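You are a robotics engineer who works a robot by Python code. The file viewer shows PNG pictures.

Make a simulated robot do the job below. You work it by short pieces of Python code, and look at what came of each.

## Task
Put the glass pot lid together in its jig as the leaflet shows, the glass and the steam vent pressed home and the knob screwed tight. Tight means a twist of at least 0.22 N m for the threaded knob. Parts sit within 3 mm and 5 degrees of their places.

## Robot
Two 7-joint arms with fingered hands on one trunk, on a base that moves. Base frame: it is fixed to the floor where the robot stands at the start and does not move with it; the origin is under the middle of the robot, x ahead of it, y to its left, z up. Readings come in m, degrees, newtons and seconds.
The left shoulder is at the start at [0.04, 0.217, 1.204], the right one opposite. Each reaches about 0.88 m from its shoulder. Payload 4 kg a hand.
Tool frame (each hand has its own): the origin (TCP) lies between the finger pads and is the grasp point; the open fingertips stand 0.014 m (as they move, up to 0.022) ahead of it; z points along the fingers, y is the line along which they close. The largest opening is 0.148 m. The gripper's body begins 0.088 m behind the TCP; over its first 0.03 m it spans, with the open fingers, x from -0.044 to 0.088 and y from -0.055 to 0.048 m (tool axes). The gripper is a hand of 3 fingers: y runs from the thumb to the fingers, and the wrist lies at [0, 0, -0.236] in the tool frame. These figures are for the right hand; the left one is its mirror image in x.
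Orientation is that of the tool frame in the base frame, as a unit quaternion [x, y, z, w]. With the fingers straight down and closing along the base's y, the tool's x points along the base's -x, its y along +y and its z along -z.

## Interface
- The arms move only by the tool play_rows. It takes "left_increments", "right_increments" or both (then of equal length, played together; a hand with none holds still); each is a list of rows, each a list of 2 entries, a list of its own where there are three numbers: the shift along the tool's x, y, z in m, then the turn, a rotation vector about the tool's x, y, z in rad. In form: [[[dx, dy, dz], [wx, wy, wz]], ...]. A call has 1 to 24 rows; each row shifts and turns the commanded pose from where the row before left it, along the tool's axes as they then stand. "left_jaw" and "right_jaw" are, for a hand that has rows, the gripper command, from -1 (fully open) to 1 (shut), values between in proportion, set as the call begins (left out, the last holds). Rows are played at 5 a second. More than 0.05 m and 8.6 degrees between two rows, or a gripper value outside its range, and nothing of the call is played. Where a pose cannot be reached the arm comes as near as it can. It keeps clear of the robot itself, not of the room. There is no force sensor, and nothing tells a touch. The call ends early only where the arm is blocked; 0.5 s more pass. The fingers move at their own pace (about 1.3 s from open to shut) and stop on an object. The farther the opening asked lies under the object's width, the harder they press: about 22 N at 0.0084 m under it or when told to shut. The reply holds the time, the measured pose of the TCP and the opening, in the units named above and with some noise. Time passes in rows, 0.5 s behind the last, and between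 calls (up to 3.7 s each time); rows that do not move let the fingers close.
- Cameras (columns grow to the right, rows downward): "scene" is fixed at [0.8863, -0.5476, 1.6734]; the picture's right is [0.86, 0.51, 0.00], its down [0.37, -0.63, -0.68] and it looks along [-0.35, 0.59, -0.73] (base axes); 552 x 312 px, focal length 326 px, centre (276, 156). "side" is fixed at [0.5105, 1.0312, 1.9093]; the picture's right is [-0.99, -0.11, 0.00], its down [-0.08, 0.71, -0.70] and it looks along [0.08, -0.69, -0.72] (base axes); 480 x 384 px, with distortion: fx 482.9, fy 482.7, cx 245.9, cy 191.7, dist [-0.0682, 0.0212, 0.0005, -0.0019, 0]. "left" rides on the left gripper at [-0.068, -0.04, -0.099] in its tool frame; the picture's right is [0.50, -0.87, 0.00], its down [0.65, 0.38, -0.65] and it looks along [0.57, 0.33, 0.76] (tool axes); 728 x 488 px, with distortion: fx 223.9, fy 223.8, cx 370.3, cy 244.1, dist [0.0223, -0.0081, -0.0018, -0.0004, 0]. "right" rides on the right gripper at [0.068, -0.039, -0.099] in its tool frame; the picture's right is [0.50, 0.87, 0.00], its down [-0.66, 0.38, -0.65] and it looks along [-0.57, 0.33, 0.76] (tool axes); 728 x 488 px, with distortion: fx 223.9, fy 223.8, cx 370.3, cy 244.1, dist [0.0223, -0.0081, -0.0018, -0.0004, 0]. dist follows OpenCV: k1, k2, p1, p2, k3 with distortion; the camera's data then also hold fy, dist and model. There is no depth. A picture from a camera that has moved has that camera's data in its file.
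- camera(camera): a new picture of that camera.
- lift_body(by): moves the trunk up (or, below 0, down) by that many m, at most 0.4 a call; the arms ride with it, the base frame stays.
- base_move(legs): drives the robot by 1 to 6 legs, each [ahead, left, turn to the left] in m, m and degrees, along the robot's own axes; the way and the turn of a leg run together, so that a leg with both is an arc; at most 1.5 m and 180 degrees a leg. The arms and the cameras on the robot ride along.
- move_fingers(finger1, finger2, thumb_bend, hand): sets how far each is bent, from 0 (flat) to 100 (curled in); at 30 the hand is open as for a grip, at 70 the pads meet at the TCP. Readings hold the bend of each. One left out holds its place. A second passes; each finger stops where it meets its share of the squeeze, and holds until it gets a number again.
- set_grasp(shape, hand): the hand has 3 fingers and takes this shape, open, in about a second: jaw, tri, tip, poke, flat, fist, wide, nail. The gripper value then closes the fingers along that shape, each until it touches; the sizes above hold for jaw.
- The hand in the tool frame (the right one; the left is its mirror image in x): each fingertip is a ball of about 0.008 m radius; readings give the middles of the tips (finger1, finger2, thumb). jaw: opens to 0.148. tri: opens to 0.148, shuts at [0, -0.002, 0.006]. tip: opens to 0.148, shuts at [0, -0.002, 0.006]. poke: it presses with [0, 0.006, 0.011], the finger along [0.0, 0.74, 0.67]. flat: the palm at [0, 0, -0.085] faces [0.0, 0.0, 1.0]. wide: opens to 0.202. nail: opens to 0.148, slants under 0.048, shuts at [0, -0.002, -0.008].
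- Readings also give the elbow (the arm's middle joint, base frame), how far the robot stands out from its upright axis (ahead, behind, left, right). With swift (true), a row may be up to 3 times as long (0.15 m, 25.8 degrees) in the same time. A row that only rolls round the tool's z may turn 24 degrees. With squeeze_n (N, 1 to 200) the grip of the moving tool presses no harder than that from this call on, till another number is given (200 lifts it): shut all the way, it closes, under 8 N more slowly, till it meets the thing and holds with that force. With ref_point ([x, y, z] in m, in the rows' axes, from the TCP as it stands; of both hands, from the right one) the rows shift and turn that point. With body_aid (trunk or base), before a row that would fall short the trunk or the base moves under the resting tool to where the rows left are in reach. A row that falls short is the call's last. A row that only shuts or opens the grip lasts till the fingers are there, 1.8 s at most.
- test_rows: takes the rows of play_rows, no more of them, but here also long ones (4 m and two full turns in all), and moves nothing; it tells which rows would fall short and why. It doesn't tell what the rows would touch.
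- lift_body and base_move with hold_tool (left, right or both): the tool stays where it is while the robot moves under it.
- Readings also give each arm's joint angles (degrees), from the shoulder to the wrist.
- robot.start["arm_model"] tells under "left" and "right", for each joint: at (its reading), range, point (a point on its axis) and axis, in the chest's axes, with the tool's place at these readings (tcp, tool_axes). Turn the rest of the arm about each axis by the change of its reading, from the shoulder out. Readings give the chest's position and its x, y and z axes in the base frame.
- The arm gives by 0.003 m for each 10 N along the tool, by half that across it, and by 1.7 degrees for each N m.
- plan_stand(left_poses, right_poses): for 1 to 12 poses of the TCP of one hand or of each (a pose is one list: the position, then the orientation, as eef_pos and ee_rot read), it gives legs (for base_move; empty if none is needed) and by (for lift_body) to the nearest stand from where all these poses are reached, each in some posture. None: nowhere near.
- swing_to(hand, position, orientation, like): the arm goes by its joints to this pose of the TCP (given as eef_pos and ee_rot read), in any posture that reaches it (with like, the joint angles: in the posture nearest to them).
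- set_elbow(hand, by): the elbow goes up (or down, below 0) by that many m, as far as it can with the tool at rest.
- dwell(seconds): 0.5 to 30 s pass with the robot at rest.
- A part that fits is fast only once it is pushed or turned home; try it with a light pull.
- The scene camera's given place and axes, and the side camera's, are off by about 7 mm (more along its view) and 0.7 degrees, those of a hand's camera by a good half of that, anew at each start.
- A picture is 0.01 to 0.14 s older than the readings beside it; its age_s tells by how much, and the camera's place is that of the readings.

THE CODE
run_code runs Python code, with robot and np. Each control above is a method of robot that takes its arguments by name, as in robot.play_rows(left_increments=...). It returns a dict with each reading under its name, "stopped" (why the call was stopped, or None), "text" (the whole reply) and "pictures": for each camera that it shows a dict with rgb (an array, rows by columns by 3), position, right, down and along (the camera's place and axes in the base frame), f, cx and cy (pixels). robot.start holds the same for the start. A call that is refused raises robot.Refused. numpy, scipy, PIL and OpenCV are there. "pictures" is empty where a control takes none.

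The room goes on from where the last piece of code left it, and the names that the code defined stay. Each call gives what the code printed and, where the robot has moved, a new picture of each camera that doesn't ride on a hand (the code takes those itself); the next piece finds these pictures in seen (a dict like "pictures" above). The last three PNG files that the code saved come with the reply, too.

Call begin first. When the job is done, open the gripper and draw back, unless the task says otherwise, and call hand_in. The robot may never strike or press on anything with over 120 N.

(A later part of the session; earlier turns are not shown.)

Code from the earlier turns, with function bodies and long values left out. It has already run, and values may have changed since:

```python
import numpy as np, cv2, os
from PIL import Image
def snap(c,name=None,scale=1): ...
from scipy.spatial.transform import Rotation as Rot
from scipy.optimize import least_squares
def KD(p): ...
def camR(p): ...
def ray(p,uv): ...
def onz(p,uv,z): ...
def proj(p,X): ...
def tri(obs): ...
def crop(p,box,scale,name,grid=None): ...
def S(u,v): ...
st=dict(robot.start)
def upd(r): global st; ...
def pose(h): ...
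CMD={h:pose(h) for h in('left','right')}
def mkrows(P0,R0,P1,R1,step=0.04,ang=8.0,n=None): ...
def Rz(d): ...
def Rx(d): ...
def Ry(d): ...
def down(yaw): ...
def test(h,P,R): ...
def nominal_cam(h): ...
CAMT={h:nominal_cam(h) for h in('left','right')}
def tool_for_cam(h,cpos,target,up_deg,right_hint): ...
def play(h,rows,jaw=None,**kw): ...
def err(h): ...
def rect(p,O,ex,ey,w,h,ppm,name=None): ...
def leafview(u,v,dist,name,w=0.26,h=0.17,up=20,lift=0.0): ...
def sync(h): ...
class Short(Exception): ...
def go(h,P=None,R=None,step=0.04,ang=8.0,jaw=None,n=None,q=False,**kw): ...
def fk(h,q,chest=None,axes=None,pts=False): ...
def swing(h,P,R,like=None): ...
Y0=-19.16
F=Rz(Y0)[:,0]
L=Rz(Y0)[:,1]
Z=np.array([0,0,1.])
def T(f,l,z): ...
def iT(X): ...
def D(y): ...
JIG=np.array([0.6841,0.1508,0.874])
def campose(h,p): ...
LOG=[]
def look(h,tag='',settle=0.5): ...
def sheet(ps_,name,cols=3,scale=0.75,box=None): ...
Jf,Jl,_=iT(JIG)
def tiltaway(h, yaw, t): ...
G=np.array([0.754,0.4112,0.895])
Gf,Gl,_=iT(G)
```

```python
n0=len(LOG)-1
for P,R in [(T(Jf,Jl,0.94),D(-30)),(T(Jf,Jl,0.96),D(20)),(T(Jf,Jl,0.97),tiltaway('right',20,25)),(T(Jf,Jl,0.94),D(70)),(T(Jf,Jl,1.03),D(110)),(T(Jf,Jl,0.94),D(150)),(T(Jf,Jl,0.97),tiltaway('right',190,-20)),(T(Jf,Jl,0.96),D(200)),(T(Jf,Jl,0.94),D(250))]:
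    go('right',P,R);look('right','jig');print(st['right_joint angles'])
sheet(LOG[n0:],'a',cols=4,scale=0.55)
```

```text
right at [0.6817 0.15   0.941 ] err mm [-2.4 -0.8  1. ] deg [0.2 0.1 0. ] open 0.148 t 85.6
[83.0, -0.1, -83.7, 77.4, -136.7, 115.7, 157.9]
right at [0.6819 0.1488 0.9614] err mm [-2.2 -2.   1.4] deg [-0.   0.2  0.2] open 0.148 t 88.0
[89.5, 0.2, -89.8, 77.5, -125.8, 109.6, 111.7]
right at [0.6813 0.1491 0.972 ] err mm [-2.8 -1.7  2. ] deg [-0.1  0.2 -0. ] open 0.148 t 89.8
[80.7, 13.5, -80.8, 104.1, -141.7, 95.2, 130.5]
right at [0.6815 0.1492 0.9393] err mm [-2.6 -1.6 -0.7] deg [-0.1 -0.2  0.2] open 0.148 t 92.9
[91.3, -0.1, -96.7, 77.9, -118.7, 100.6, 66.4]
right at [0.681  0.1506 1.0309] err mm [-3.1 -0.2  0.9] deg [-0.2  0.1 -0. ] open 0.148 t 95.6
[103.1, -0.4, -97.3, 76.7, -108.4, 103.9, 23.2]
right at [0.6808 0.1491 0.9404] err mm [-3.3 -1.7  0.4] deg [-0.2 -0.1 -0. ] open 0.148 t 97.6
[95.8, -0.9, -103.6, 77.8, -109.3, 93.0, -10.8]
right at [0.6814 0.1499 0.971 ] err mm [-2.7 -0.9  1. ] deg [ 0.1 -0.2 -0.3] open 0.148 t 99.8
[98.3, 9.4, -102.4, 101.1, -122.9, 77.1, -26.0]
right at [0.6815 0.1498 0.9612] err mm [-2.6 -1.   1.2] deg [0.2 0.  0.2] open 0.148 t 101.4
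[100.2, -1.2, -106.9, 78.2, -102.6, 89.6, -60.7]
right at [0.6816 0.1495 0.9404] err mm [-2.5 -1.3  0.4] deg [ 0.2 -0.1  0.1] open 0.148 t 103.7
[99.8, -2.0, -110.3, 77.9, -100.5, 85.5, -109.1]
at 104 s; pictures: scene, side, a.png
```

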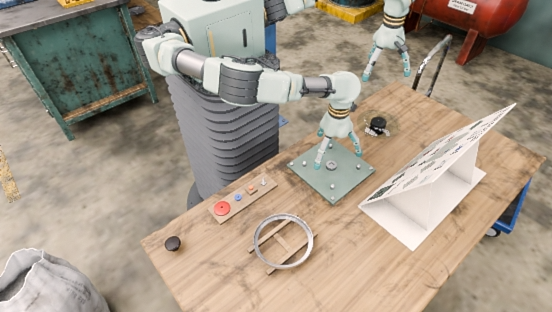

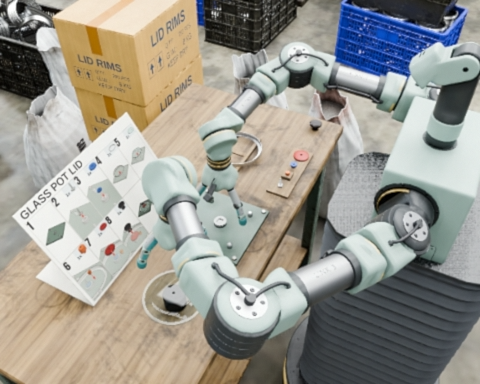

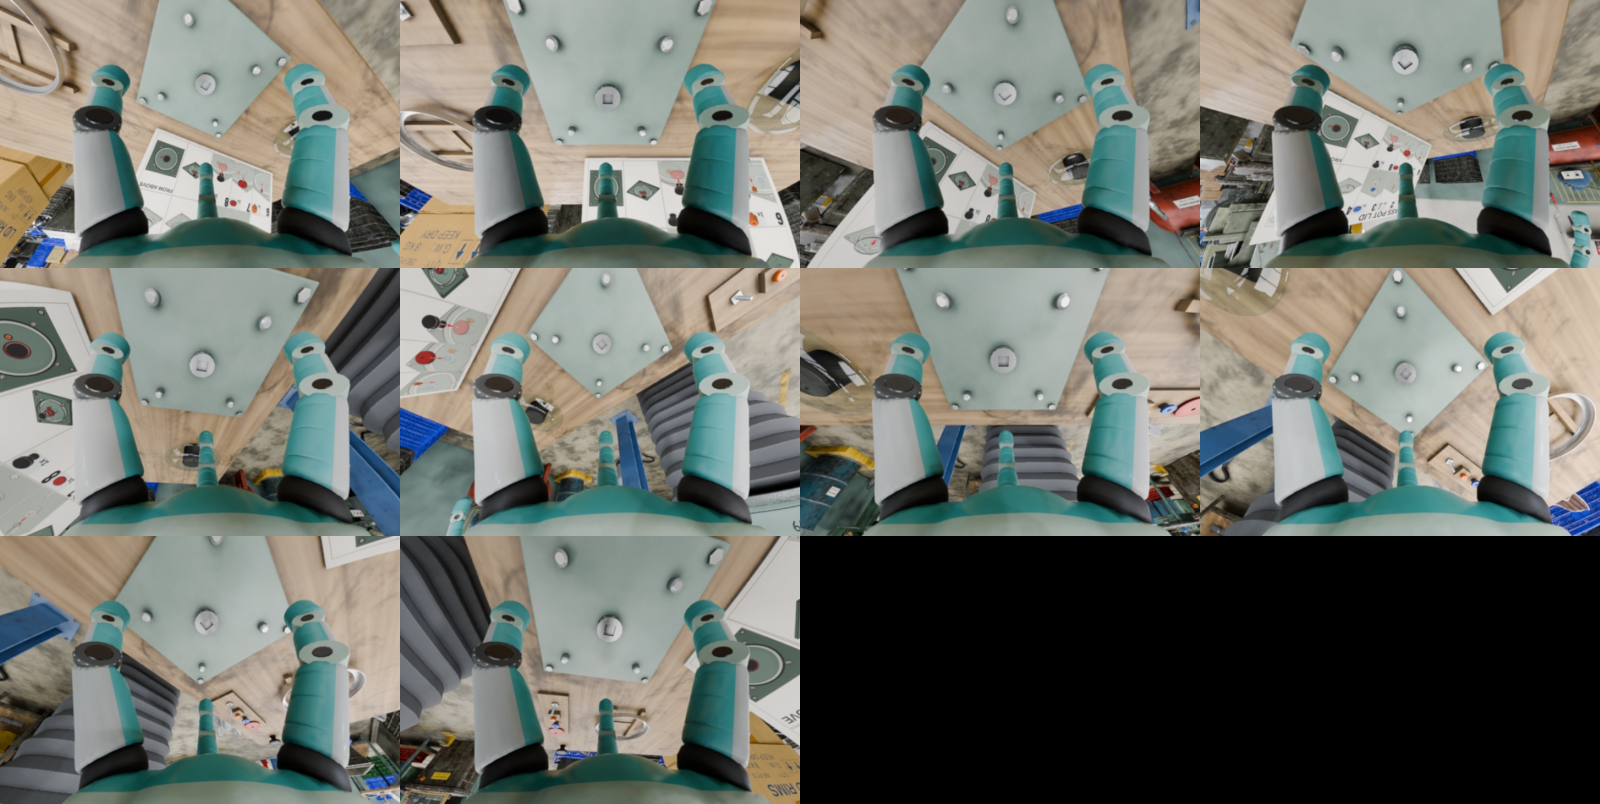

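```python
from scipy.ndimage import map_coordinates, gaussian_filter
from PIL import ImageDraw
def fmask(h):
    ims=np.array([p['rgb'] for p in LOG if p['hand']==h and p['tag']=='jig']).astype(float)
    m=np.zeros((488,728),np.uint8)
    polys=[[(150,130),(185,120),(228,135),(234,165),(218,200),(218,260),(245,400),(255,440),(255,488),(105,488),(105,225),(125,205),(146,170)],
           [(510,135),(545,120),(585,135),(592,175),(612,205),(632,225),(635,488),(485,488),(490,400),(520,260),(520,200),(504,165)],
           [(350,300),(390,300),(402,440),(338,440)],[(0,435),(728,435),(728,488),(0,488)]]
    for pl_ in polys: cv2.fillPoly(m,[np.array(pl_,np.int32)],1)
    return cv2.dilate(m,np.ones((15,15),np.uint8))>0
FM=fmask('left')
def projRT(pos,R,X,p):
    K,Dd=KD(p);Xc=(np.asarray(X).reshape(-1,3)-pos)@R
    x=Xc[:,0]/Xc[:,2];y=Xc[:,1]/Xc[:,2];r2=x*x+y*y;k=1+Dd[0]*r2+Dd[1]*r2*r2
    xd=x*k+2*Dd[2]*x*y+Dd[3]*(r2+2*x*x);yd=y*k+Dd[2]*(r2+2*y*y)+2*Dd[3]*x*y
    return np.c_[xd*K[0,0]+K[0,2],yd*K[1,1]+K[1,2]]
def overlay(p,curves,box=None,scale=3,name=None):
    if box is None: box=(0,0,728,488)
    x0,y0,x1,y1=[int(v) for v in box]
    im=Image.fromarray(p['rgb']).crop((x0,y0,x1,y1)).resize((int((x1-x0)*scale),int((y1-y0)*scale)),Image.BICUBIC)
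    d=ImageDraw.Draw(im);cols=['red','blue','magenta','yellow','lime','cyan']
    for i,c in enumerate(curves):
        uv=proj(p,np.array(c).reshape(-1,3));uv=(uv-[x0,y0]+.5)*scale
        for u,v in uv: d.ellipse([u-1,v-1,u+1,v+1],fill=cols[i%6])
    if name: im.save(name+'.png')
    return np.array(im)
def circ(c,r,n=36):
    a=np.arange(n)*2*np.pi/n; return np.array(c)+r*np.c_[np.cos(a),np.sin(a),0*a]
def square(c,hs,yaw,n=12,ext=1.0):
    s=np.linspace(-ext,ext,n);o=np.ones(n)
    P=np.vstack([np.c_[o,s],np.c_[-s,o],np.c_[-o,-s],np.c_[s,-o]])*hs
    return np.array(c)+np.c_[P,np.zeros(len(P))]@Rz(yaw).T
def ortho(p,c,half,ppm,name=None):
    # top view in table frame: up = forward, right = -L
    return rect(p,np.array(c)+half*F+half*L,-L,-F,2*half,2*half,ppm,name)
jv=[p for p in LOG if p['tag']=='jig']
sheet([ortho(p,[JIG[0],JIG[1],0.862],0.125,1600) for p in jv[::2]+jv[11:12]+jv[15:16]],'a',cols=4,scale=1.0)
```

```text
at 104 s; pictures: a.png
```

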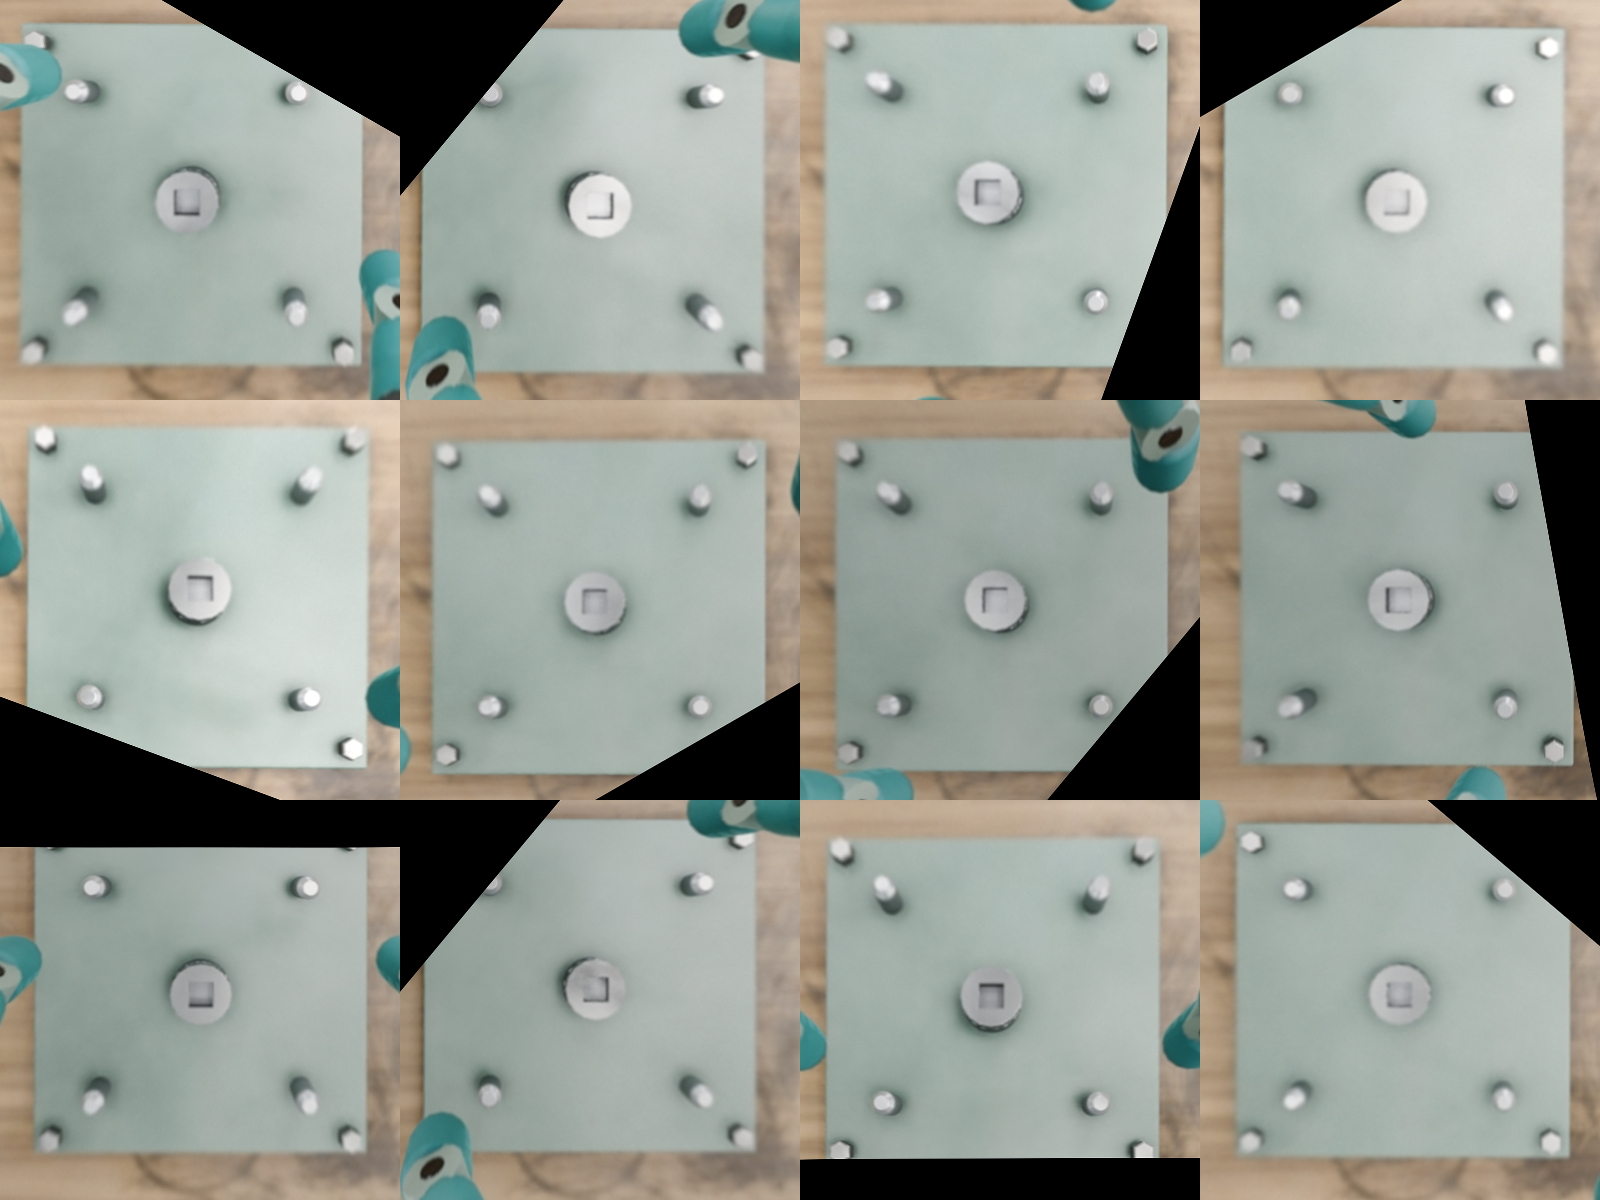

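```python
def edges(p,pos,R,X,Xout,chan,rad=8,mask=FM,sign=1,minstep=4,sm=0.8):
    """X model points, Xout the same nudged outward; finds strongest fall of chan (inside->outside) along the normal"""
    uv=projRT(pos,R,X,p)
    tg=np.gradient(uv,axis=0);nn=np.c_[tg[:,1],-tg[:,0]];nn/=np.linalg.norm(nn,axis=1)[:,None]
    o=projRT(pos,R,Xout,p)-uv;nn*=np.sign((o*nn).sum(1))[:,None]
    s=np.arange(-rad-3,rad+3.01,0.25)
    out=[]
    for i in range(len(uv)):
        pts=uv[i]+s[:,None]*nn[i]
        if pts[:,0].min()<1 or pts[:,0].max()>726 or pts[:,1].min()<1 or pts[:,1].max()>486: continue
        if mask is not None and mask[pts[:,1].round().astype(int),pts[:,0].round().astype(int)].any(): continue
        t=np.array([-nn[i,1],nn[i,0]])
        v=np.mean([map_coordinates(chan,[pts[:,1]+k*t[1],pts[:,0]+k*t[0]],order=1,mode='nearest') for k in(-1,0,1)],0)
        g=-gaussian_filter(v,sm*4,order=1)*4
        g=np.abs(g) if sign==0 else g*sign
        k=np.argmax(g[12:-12])+12
        if g[k]<minstep/3 or k in(12,len(s)-13): continue
        dk=0.5*(g[k-1]-g[k+1])/(g[k-1]-2*g[k]+g[k+1]-1e-12)
        out.append((i,uv[i]+(s[k]+dk*0.25)*nn[i],nn[i],g[k]))
    return out
def green(p):
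    a=p['rgb'].astype(float); return (a[...,1]-a[...,0])/(a.sum(2)+30)*600
def gray(p): return p['rgb'].astype(float).mean(2)
def rv(v): return Rot.from_rotvec(v).as_matrix()
def meas_pose(p):
    h=p['hand'];pos,R=p['nom'];Rt=R@CAMT[h][1].T;P1=pos-Rt@CAMT[h][0]
    return (P1+p['tcp'][0])/2,Rt
def cam_from(h,P,R,m): return P+R@(CAMT[h][0]+m[:3]),R@CAMT[h][1]@rv(m[3:])
NS=22
def jigpts(j,out=0):
    x,y,z,yaw,hs,br,bz=j
    sq=square([x,y,z],hs+out,yaw,NS,0.8)
    return [sq[i*NS:(i+1)*NS] for i in range(4)]+[circ([x,y,bz],br+out,32)]
j0=np.array([JIG[0],JIG[1]+0.002,0.862,Y0,0.105,0.018,0.874])
x=np.r_[j0,np.zeros(12),np.zeros(6*len(jv))]
MP=[meas_pose(p) for p in jv]
def viewcam(x,k):
    p=jv[k];m=x[7:13] if p['hand']=='left' else x[13:19];d=x[19+6*k:25+6*k]
    return cam_from(p['hand'],MP[k][0]+d[:3],rv(d[3:])@MP[k][1],m)
def detect(p,pos,R,j,rad,mask=FM,boss=True):
    A=jigpts(j);B=jigpts(j,0.001);res=[];g=green(p);off=0
    for c in range(5):
        if c<4:
            nrm_=(B[c]-A[c]).mean(0); 
            if (pos-A[c].mean(0))@nrm_>0: off+=len(A[c]);continue
            e=edges(p,pos,R,A[c],B[c],g,rad,mask)
        elif boss: e=edges(p,pos,R,A[c],B[c],gray(p),min(rad,4),mask,minstep=15)
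        else: e=[]
        res+=[(i+off,u,n) for i,u,n,_ in e];off+=len(A[c])
    return np.array([r[0] for r in res],int),np.array([r[1] for r in res]),np.array([r[2] for r in res])
import time
for it,(rad,boss) in enumerate([(12,False),(5,False),(3,True),(2,True)]):
    t0=time.time()
    DET=[detect(jv[k],*viewcam(x,k),x[:7],rad,boss=boss) for k in range(len(jv))]
    def resid(x):
        X=np.vstack(jigpts(x[:7]));r=[]
        for k,p in enumerate(jv):
            I,U,N=DET[k];pos,R=viewcam(x,k)
            e=((projRT(pos,R,X[I],p)-U)*N).sum(1)/0.4
            r.append(np.sign(e)*np.sqrt(2*(np.sqrt(1+e*e)-1)))
        d=x[19:].reshape(-1,6)
        r+=[(d[:,:3]/0.0005).ravel(),(d[:,3:]/0.0015).ravel(),x[7:19]/np.tile([.004]*3+[.008]*3,2),(x[5:7]-j0[5:7])/0.01]
        return np.concatenate(r)
    sol=least_squares(resid,x,x_scale=1e-3,max_nfev=12);x=sol.x
    print(it,sum(len(d[0]) for d in DET),np.sqrt(np.mean(sol.fun**2)),x[:7],'\n',x[7:13]*1000,x[13:19]*1000,time.time()-t0)
print((x[19:].reshape(-1,6)*1000).round(1))
```

```text
0 1151 0.46655718800324875 [  0.687    0.1522   0.8607 -19.5339   0.1056   0.018    0.874 ] 
 [0.9769 0.422  4.4132 0.5296 3.6913 3.9764] [-5.8781 -0.2842 -0.4294 -1.1549  1.0558  6.4494] 7.251789569854736
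1 1226 0.36430979237424366 [  0.687    0.1521   0.8607 -19.5362   0.1056   0.018    0.874 ] 
 [0.9921 0.3499 4.5352 0.1998 3.547  3.8622] [-6.1847 -0.3313 -0.3887 -0.5674  1.4914  6.7082] 3.445827007293701
2 1836 0.4048968862619268 [  0.687    0.1521   0.8609 -19.4811   0.1056   0.0178   0.873 ] 
 [1.3447 0.1642 4.2496 1.1319 2.7938 2.5284] [-6.0113 -0.1325 -0.5476 -0.7208  1.0484  5.4117] 5.149512052536011
3 1846 0.40601733720253685 [  0.687    0.1521   0.8609 -19.4885   0.1056   0.0178   0.873 ] 
 [1.3377 0.1688 4.2541 1.1197 2.7692 2.6542] [-6.0097 -0.1382 -0.5432 -0.7336  1.0047  5.5402] 3.8582310676574707
[[-0.  -0.4  0.3 -0.5 -0.9  0.7]
 [ 0.   0.3  0.1  0.8 -0.7  0.3]
 [ 0.  -0.7 -0.1 -0.3 -1.5 -0.1]
 [-0.3 -0.1 -0.4  0.9 -0.7 -0.8]
 [ 0.5 -0.2 -0.3  1.7 -1.3 -0.6]
 [ 0.1  0.2 -0.2 -0.4 -0.  -0.2]
 [-0.2 -0.4  0.2 -0.1 -0.4  0.1]
 [-0.1 -0.2 -0.1  0.6 -0.2  0.2]
 [-0.4 -0.   0.3 -0.3 -0.2  0.3]
 [-0.3  0.2  0.1 -0.3 -0.6  0.1]
 [-0.1 -0.1  0.1  0.2 -0.3 -0.8]
 [ 0.1  0.2 -0.1  1.   0.3  0.2]
 [-0.3  0.2  0.4  0.3  0.1 -0.3]
 [ 0.7  0.2 -0.1  0.7 -1.8 -0.9]
 [ 0.1  0.4  0.3  1.1 -0.7  0.9]
 [-0.2 -0.6  0.1 -1.3 -0.4  1. ]
 [ 0.5  0.4  0.1  1.3 -0.8  0. ]
 [-0.1  0.1 -0.3  0.7  0.   0. ]
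 [-0.5  0.3  0.1  0.1 -0.2  0.1]
 [ 0.5  0.2 -0.2  0.5 -2.1 -0.2]]
at 104 s; pictures: none, as the robot has not moved
```

```python
JP=x[:7].copy();MNT={'left':x[7:13].copy(),'right':x[13:19].copy()}
JC=np.array([JP[0],JP[1],0]);JY=JP[3];ZP=JP[2];ZB=JP[6]
def setcam(p,P,R):
    pos,Rc=cam_from(p['hand'],P,R,MNT[p['hand']])
    p['position']=pos;p['right'],p['down'],p['along']=Rc.T;p['P']=P;p['R']=R
for p in LOG: setcam(p,*meas_pose(p))
for k,p in enumerate(jv):
    d=x[19+6*k:25+6*k];setcam(p,MP[k][0]+d[:3],rv(d[3:])@MP[k][1])
    print(p['hand'],((p['P']-p['cmd'][0])*1000).round(1),np.degrees(Rot.from_matrix(p['R']@p['cmd'][1].T).as_rotvec()).round(2))
sheet([ortho(p,[JC[0],JC[1],ZB],0.025,8000) for p in jv[::2]+jv[11:12]+jv[15:16]],'a',cols=4,scale=1.0)
m=np.mean([ortho(p,[JC[0],JC[1],ZB],0.025,16000) for p in jv],0);Image.fromarray(m.astype(np.uint8)).save('b.png')
```

```text
left [-0.6 -0.2  1.1] [-0.   -0.08  0.17]
left [-0.3 -0.3  1.3] [ 0.25 -0.12  0.11]
left [-0.6 -0.2  0.8] [ 0.29 -0.28  0.1 ]
left [-0.8 -1.2  0.9] [ 0.21 -0.05  0.16]
left [-1.3 -1.   1.4] [-0.06 -0.07  0.11]
left [-1.3 -0.1  1.6] [ 0.01 -0.36  0.12]
left [-1.3 -0.   1.1] [-0.09 -0.18  0.05]
left [-1.3 -0.1  1.1] [-0.19 -0.14 -0.04]
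left [-1.8 -0.6  0.6] [ 0.18 -0.07 -0.3 ]
left [-1.8  0.3  0.9] [ 0.05  0.1  -0.24]
right [-1.6 -0.2  0.8] [ 0.07  0.31 -0.22]
right [-1.9 -0.3  0.6] [0.25 0.17 0.17]
right [-2.5 -1.6  1.5] [0.11 0.39 0.1 ]
right [-2.3 -1.   1.3] [-0.15  0.11  0.11]
right [-2.7 -0.6 -0.2] [ 0.   -0.12  0.15]
right [-2.5 -0.9  0.9] [-0.24  0.06 -0.24]
right [-2.3 -0.5  0. ] [-0.04 -0.06 -0.06]
right [-2.5 -0.6  0.8] [ 0.14 -0.27 -0.21]
right [-2.  -0.3  0.4] [ 0.41 -0.13  0.15]
right [-2.5 -0.5  0.3] [ 0.1  -0.08  0.22]
at 104 s; pictures: a.png, b.png
```

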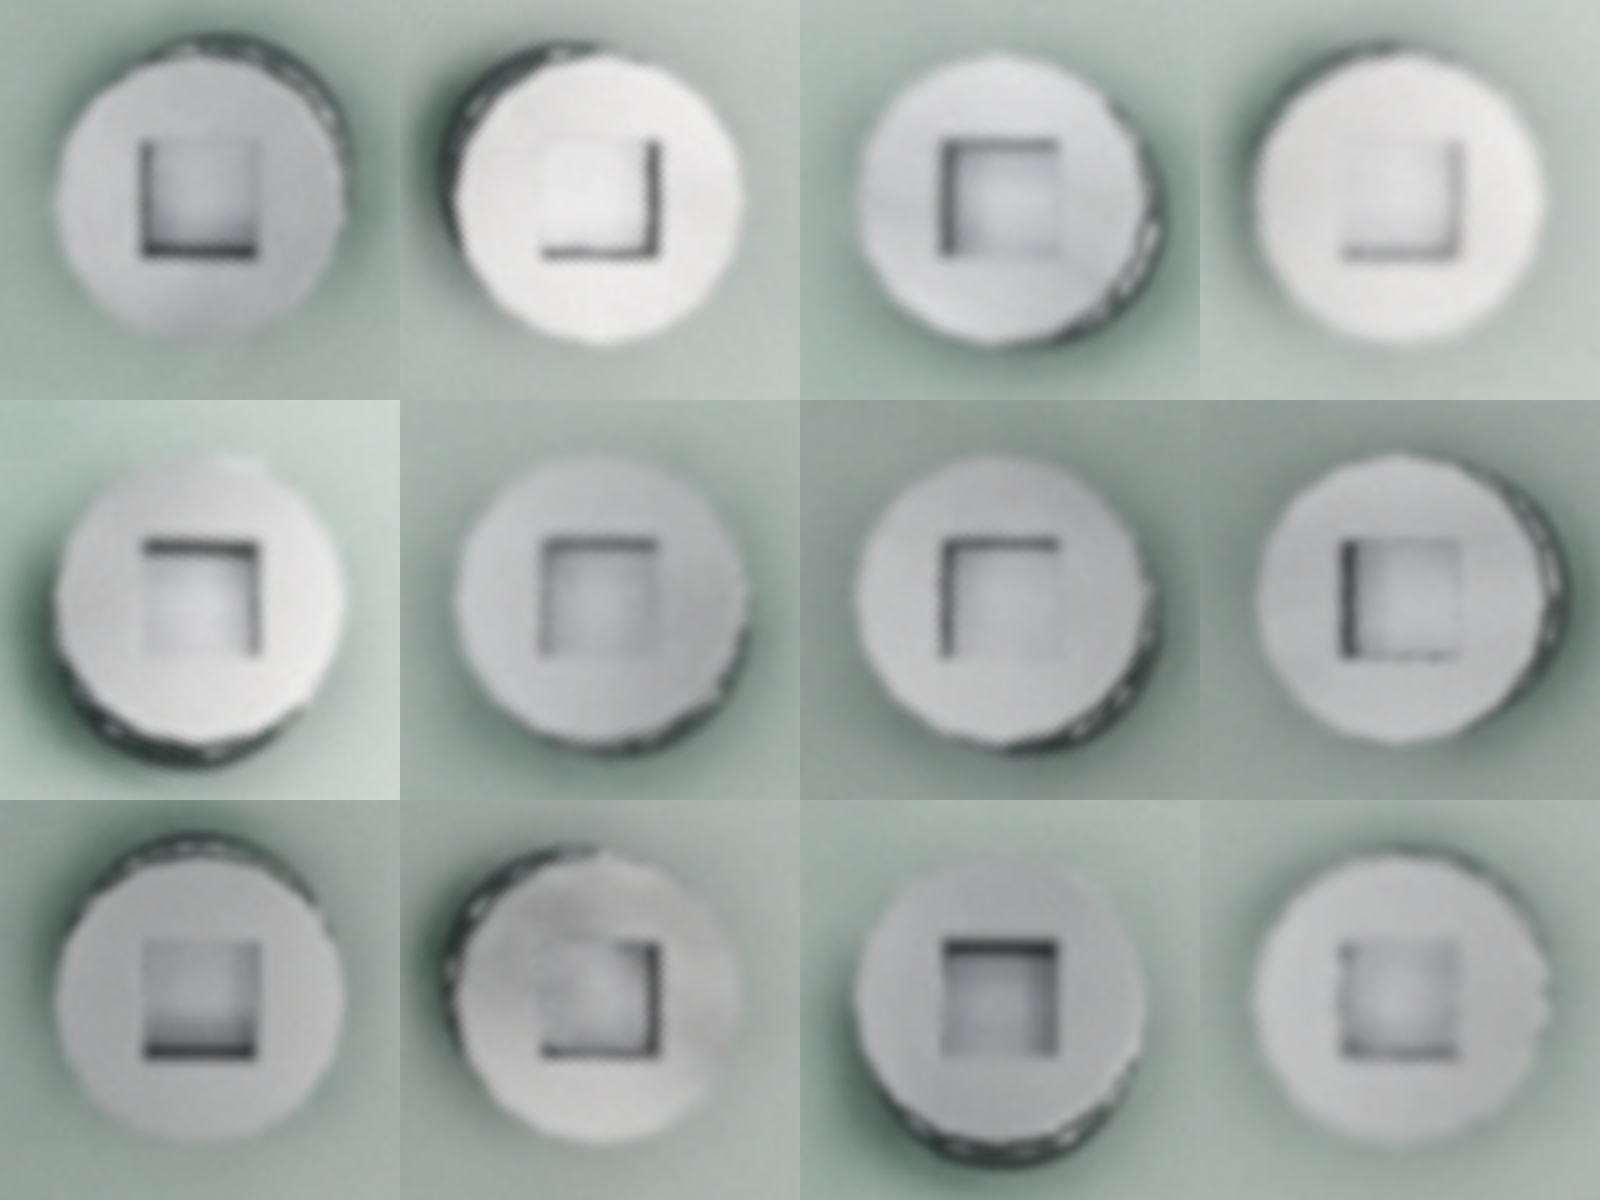

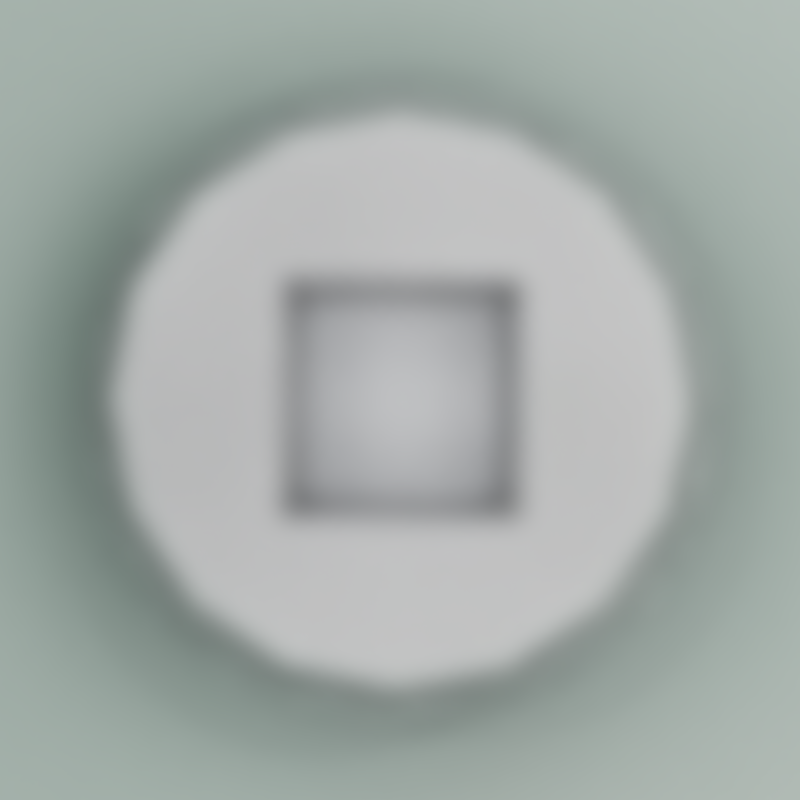

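```python
CMD['left']=(CMD['left'][0]+np.array([-1.1,-.35,1.1])/1000,CMD['left'][1])
CMD['right']=(CMD['right'][0]+np.array([-2.3,-.65,.65])/1000,CMD['right'][1])
Y0=JY;F=Rz(Y0)[:,0];L=Rz(Y0)[:,1]
Jf,Jl,_=iT(JC);print(Jf,Jl)
_look=look
def look(h,tag='',settle=0.5):
    p=_look(h,tag,settle);P,R=meas_pose(p);setcam(p,P,R);return p
rough={'screw':[0.5279,-0.0221],'vent':[0.5086,-0.0631],'blue':[0.4919,-0.109],'red':[0.4704,-0.162],'knob':[0.4325,-0.3255],'rim':[0.6774,-0.1635]}
rough={k:np.array(v+[0])+[0.003,0.001,0] for k,v in rough.items()}
for k in rough: print(k,iT(rough[k]))
go('right',T(Jf,Jl,1.0));
n0=len(LOG)
mid=(rough['screw']+rough['vent'])/2
go('right',mid+[0,0,1.0],D(240))
for yaw in(240,150,60,-30):
    go('right',mid+[0,0,0.93],D(yaw),q=True);look('right','sv');print(st['right_joint angles'])
sheet(LOG[n0:],'a',cols=2,scale=3,box=(230,80,510,300))
```

```text
0.5969374014879966 0.3726019899751473
screw [0.5075 0.1572 0.    ]
vent [0.503  0.1121 0.    ]
blue [0.5026 0.0633 0.    ]
red [0.5    0.0062 0.    ]
knob [ 0.5188 -0.1606  0.    ]
rim [0.6956 0.0738 0.    ]
right at [0.6852 0.1521 1.0003] err mm [-1.8 -0.   0.3] deg [ 0.2 -0.2  0.1] open 0.148 t 105.1
right at [ 0.5219 -0.0434  0.9994] err mm [ 0.7 -1.8 -0.6] deg [ 0.2 -0.2  0.2] open 0.148 t 107.1
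[104.2, 36.2, -116.8, 122.1, -113.1, 80.8, -89.7]
[95.4, 38.7, -104.7, 121.7, -120.3, 93.2, -5.0]
[84.7, 39.9, -90.7, 121.7, -129.7, 107.4, 77.8]
[74.2, 38.7, -76.3, 121.7, -141.5, 123.5, 157.8]
at 119 s; pictures: scene, side, a.png
```

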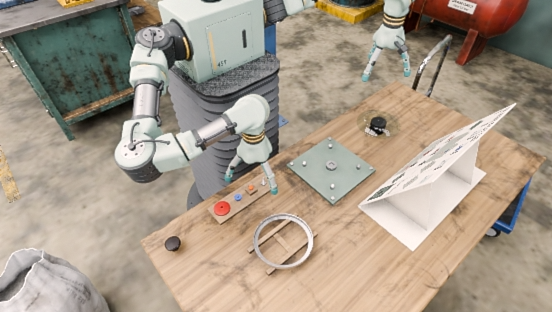

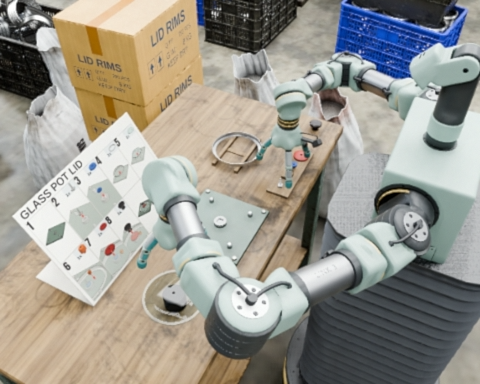

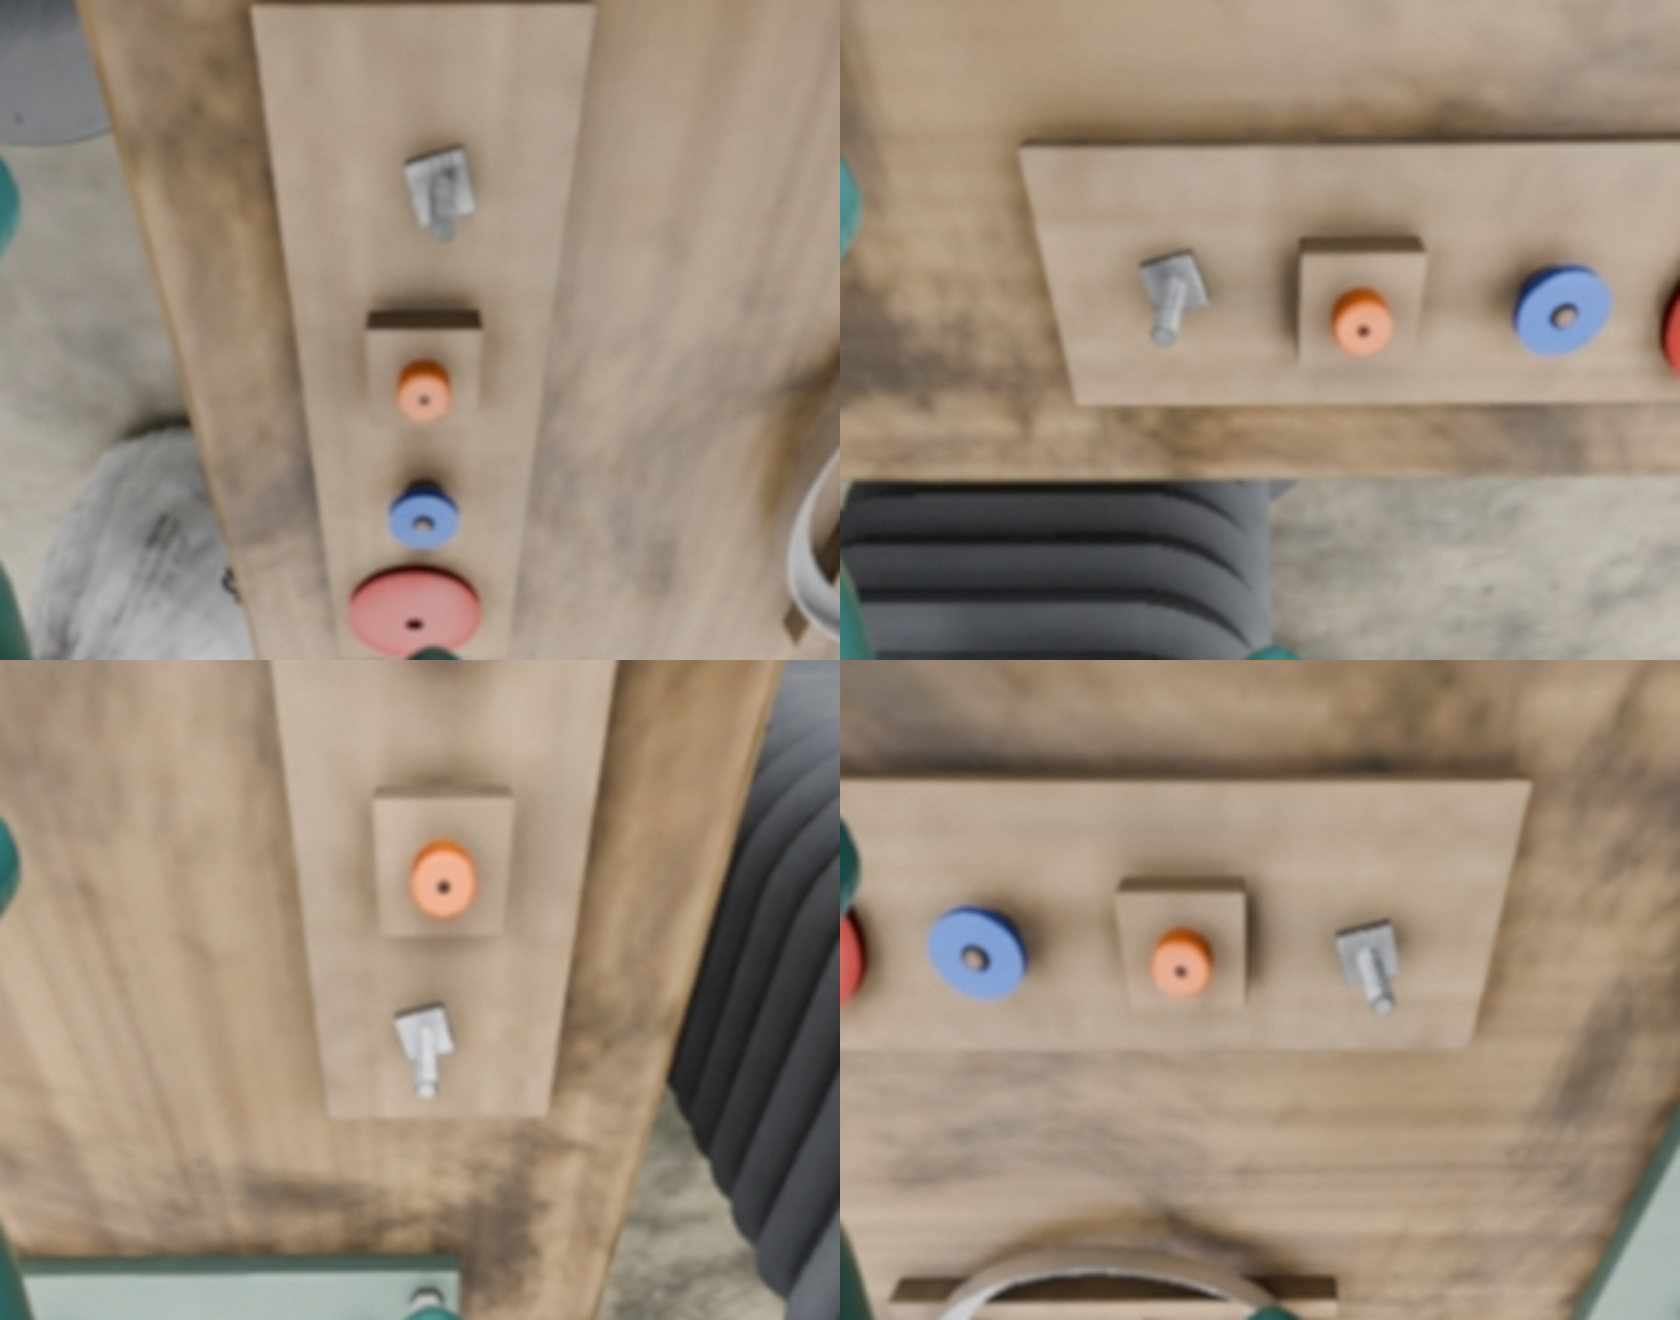

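```python
SV=LOG[n0:n0+4]
def Q(k,u,v,box=(230,80,510,300),sc=3,cols=2):
    w=(box[2]-box[0])*sc;h=(box[3]-box[1])*sc
    return ((u-(k%cols)*w+.5)/sc-.5+box[0],(v-(k//cols)*h+.5)/sc-.5+box[1])
def triQ(views,pts,**kw):
    X,e=tri([(views[k],Q(k,*uv,**kw)) for k,uv in enumerate(pts) if uv is not None]);print(iT(X),[tuple(map(float,a)) for a in e]);return X
triQ(SV,[(443,229),(1163,334),(427,1087),(1382,1004)])
triQ(SV,[(424,400),(1363,331),(443,887),(1181,971)])
triQ(SV,[(423,523),(1565,316),None,(975,959)])
n1=len(LOG)
go('right',mid+[0,0,0.97],D(-30),q=True)
for l in(0.11,0.04):
    go('right',T(0.545,l,0.93),tiltaway('right',-30,42),q=True);look('right','side');print(iT(LOG[-1]['position']),st['right_joint angles'])
sheet(LOG[n1:],'a',cols=1,scale=3,box=(130,60,600,260))
```

```text
[0.506  0.1587 0.8901] [(0.9, -1.1), (0.2, 0.7), (0.2, 0.2), (-0.8, 0.0)]
[0.5022 0.1123 0.8812] [(0.6, -0.4), (-0.2, 0.2), (0.7, 0.0), (-0.7, 0.2)]
[0.502  0.062  0.8743] [(0.5, 0.1), (-0.7, 0.2), (-0.7, -0.3)]
clock: 121.2
left_eef_pos: [0.7107, 0.4459, 1.0798]
left_ee_rot: [0.167, 0.986, -0.001, 0.001]
left_opening: 0.1482
left_shape: jaw
left_bend: [30.0, 30.0, 30.0]
left_fingertips: [[-0.0714, 0.0411, 0.0062], [0.0703, 0.0416, 0.0059], [-0.0006, -0.0817, 0.006]]
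left_joint angles: [120.1, 64.7, -108.1, 109.1, -114.1, 115.9, -85.6]
left_elbow: [0.5525, 0.6783, 1.2864]
right_eef_pos: [0.5401, -0.0674, 0.9451]
right_ee_rot: [0.407, 0.885, 0.02, 0.226]
right_opening: 0.148
right_shape: jaw
right_bend: [30.0, 30.0, 30.0]
right_fingertips: [[0.0705, 0.0412, 0.006], [-0.0706, 0.0407, 0.0057], [-0.0001, -0.0822, 0.006]]
right_joint angles: [77.0, 44.6, -85.2, 138.5, -165.1, 116.8, 172.1]
right_elbow: [0.3346, -0.2899, 1.1437]
right hand out of reach, approached as far as the arm can: row 5 (row 5: joint 5, 7 at its end (1 is at the shoulder); short by 0.01 m and 7.0 degrees)
right joints allow a turn about the tool's z of: [0.0, -360.0]
trunk travel left (down, up): [-0.375, 0.13]
robot x, y, heading: [0.1832, 0.2366, -19.1]
stands out: [0.524, 0.276, 0.609, 0.517]
chest position: [0.1891, 0.2397, 1.2043]
chest axes: [[0.9437, -0.3307, -0.0037], [0.3307, 0.9437, -0.0006], [0.0037, -0.0007, 1.0]]
Traceback (most recent call last):
  File "code26", line 14, in <module>
    go('right',T(0.545,l,0.93),tiltaway('right',-30,42),q=True);look('right','side');print(iT(LOG[-1]['position']),st['right_joint angles'])
    ~~^^^^^^^^^^^^^^^^^^^^^^^^^^^^^^^^^^^^^^^^^^^^^^^^^^^^^^^^^
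  File "code8", line 14, in go
    print(r['text']); sync(h); raise Short()
                               ^^^^^^^^^^^^^
Short
at 121 s; pictures: scene, side
```

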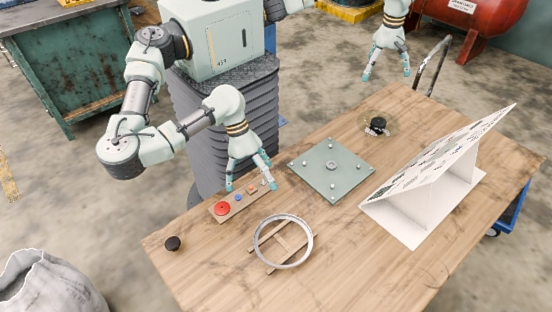

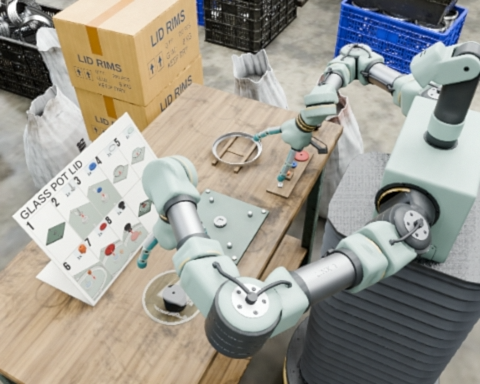

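```python
def ok(h,P,R,frm=None):
    P0,R0=CMD[h]
    r=robot.test_rows(**{h+'_increments':mkrows(P0,R0,np.array(P,float),R,n=8)})
    good='every row is in reach' in r['text']
    if not good: print(r['text'][:400])
    return good
go('right',mid+[0,0,0.98],D(0),q=True)
go('right',T(0.5,0.11,0.98),D(150),q=True)
for l in(0.12,0.03):
    P,R=T(0.49,l,0.945),tiltaway('right',150,42)
    if ok('right',P,R):
        go('right',P,R);look('right','side');print(iT(LOG[-1]['position']),st['right_joint angles'])
sheet(LOG[n1:],'a',cols=1,scale=3,box=(130,40,600,240))
```

```text
right at [ 0.5009 -0.0498  0.9467] err mm [-1.1  0.5  1.7] deg [0.4 0.1 0.1] open 0.148 t 128.7
[0.6106 0.1237 0.9702] [94.5, 28.5, -113.3, 85.4, -89.8, 116.9, -48.8]
right at [ 0.4729 -0.1337  0.945 ] err mm [1.  1.5 0. ] deg [ 0.1 -0.1  0. ] open 0.148 t 130.9
[0.6124 0.0349 0.97  ] [98.0, 37.2, -119.8, 85.2, -93.6, 120.2, -60.9]
at 131 s; pictures: scene, side, a.png
```

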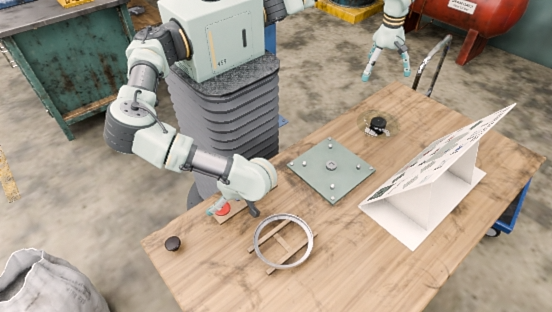

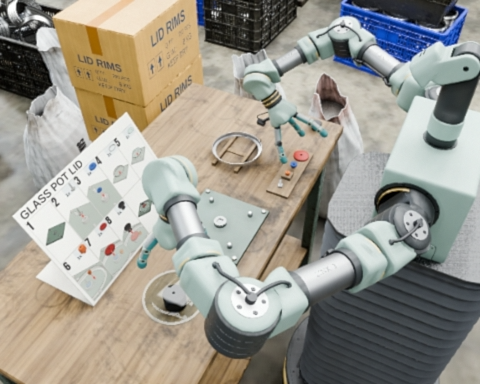

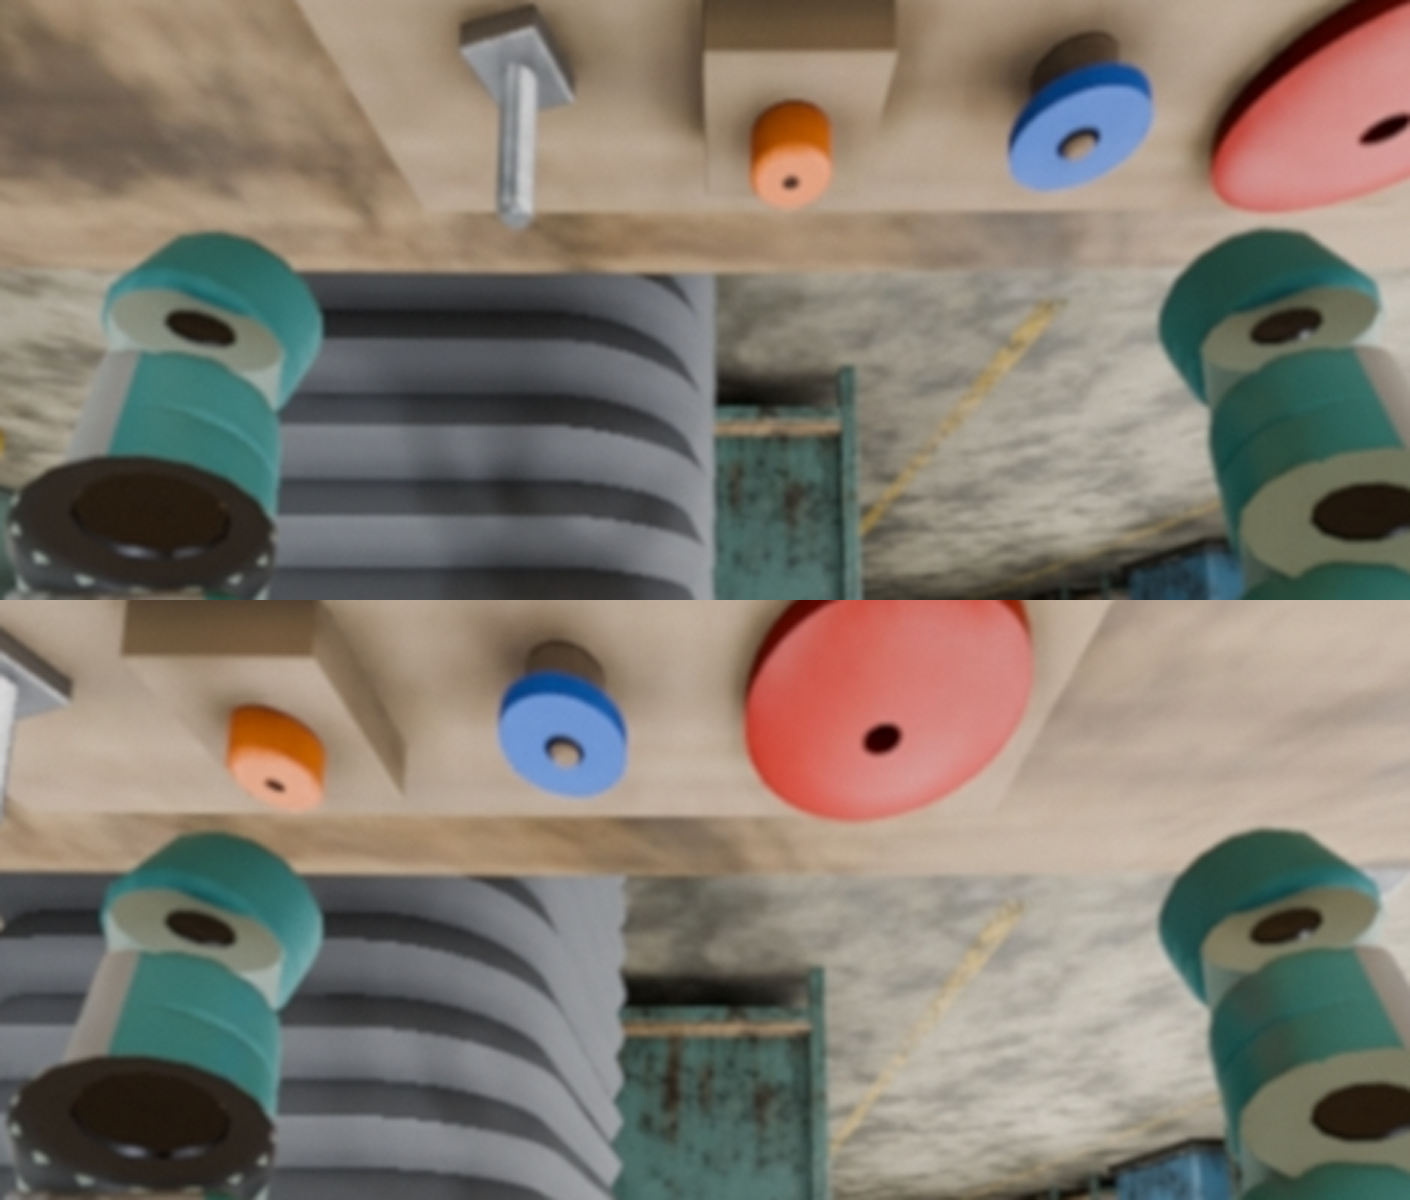

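```python
SD=LOG[n1:n1+2]
n2=len(LOG)
go('right',T(0.49,0.0,0.99),D(150),q=True)
P,R=T(0.49,-0.16,0.96),tiltaway('right',150,42)
go('right',T(0.5,-0.16,1.0),D(150),q=True)
if ok('right',P,R):
    go('right',P,R);look('right','knobside')
go('right',T(0.519,-0.16,0.96),D(150),q=True)
for yaw in(150,60,-20):
    go('right',T(0.519,-0.16,0.935),D(yaw),q=True);look('right','knob');print(st['right_joint angles'])
go('right',T(0.519,-0.16,0.96),D(-20),q=True)
go('right',T(0.5,0.02,0.96),D(-20),q=True)
for yaw in(-20,60,150,240):
    go('right',T(0.5,0.02,0.93),D(yaw),q=True);look('right','red')
go('right',T(0.5,0.02,0.97),D(240),q=True)
go('right',T(0.695,0.074,0.97),D(240),q=True)
for yaw in(240,150,60,-20):
    go('right',T(0.695,0.074,0.95),D(yaw),q=True);look('right','rim');print(st['right_joint angles'])
sheet(LOG[n2:n2+4],'a',cols=2,scale=3,box=(230,40,510,260))
sheet(LOG[n2+4:n2+8],'b',cols=2,scale=3,box=(230,80,510,300))
sheet(LOG[n2+8:],'c',cols=2,scale=2,box=(180,0,560,330))
```

```text
right at [ 0.4091 -0.3131  0.9589] err mm [ 0.6  1.2 -1.1] deg [ 0.4 -0.  -0. ] open 0.148 t 137.1
[104.4, 73.8, -113.6, 104.5, -116.6, 94.9, -58.9]
[94.8, 74.3, -102.6, 104.4, -120.4, 98.0, 30.1]
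[87.4, 74.7, -93.9, 104.5, -123.2, 100.5, 109.0]
[102.4, 27.9, -119.1, 73.0, -96.2, 84.7, -135.1]
[100.8, 28.3, -116.0, 72.5, -99.2, 87.3, -45.9]
[98.7, 29.1, -112.6, 72.7, -103.0, 89.0, 44.5]
[96.1, 29.9, -107.2, 72.7, -108.4, 93.1, 123.2]
at 175 s; pictures: scene, side, a.png, b.png, c.png
```

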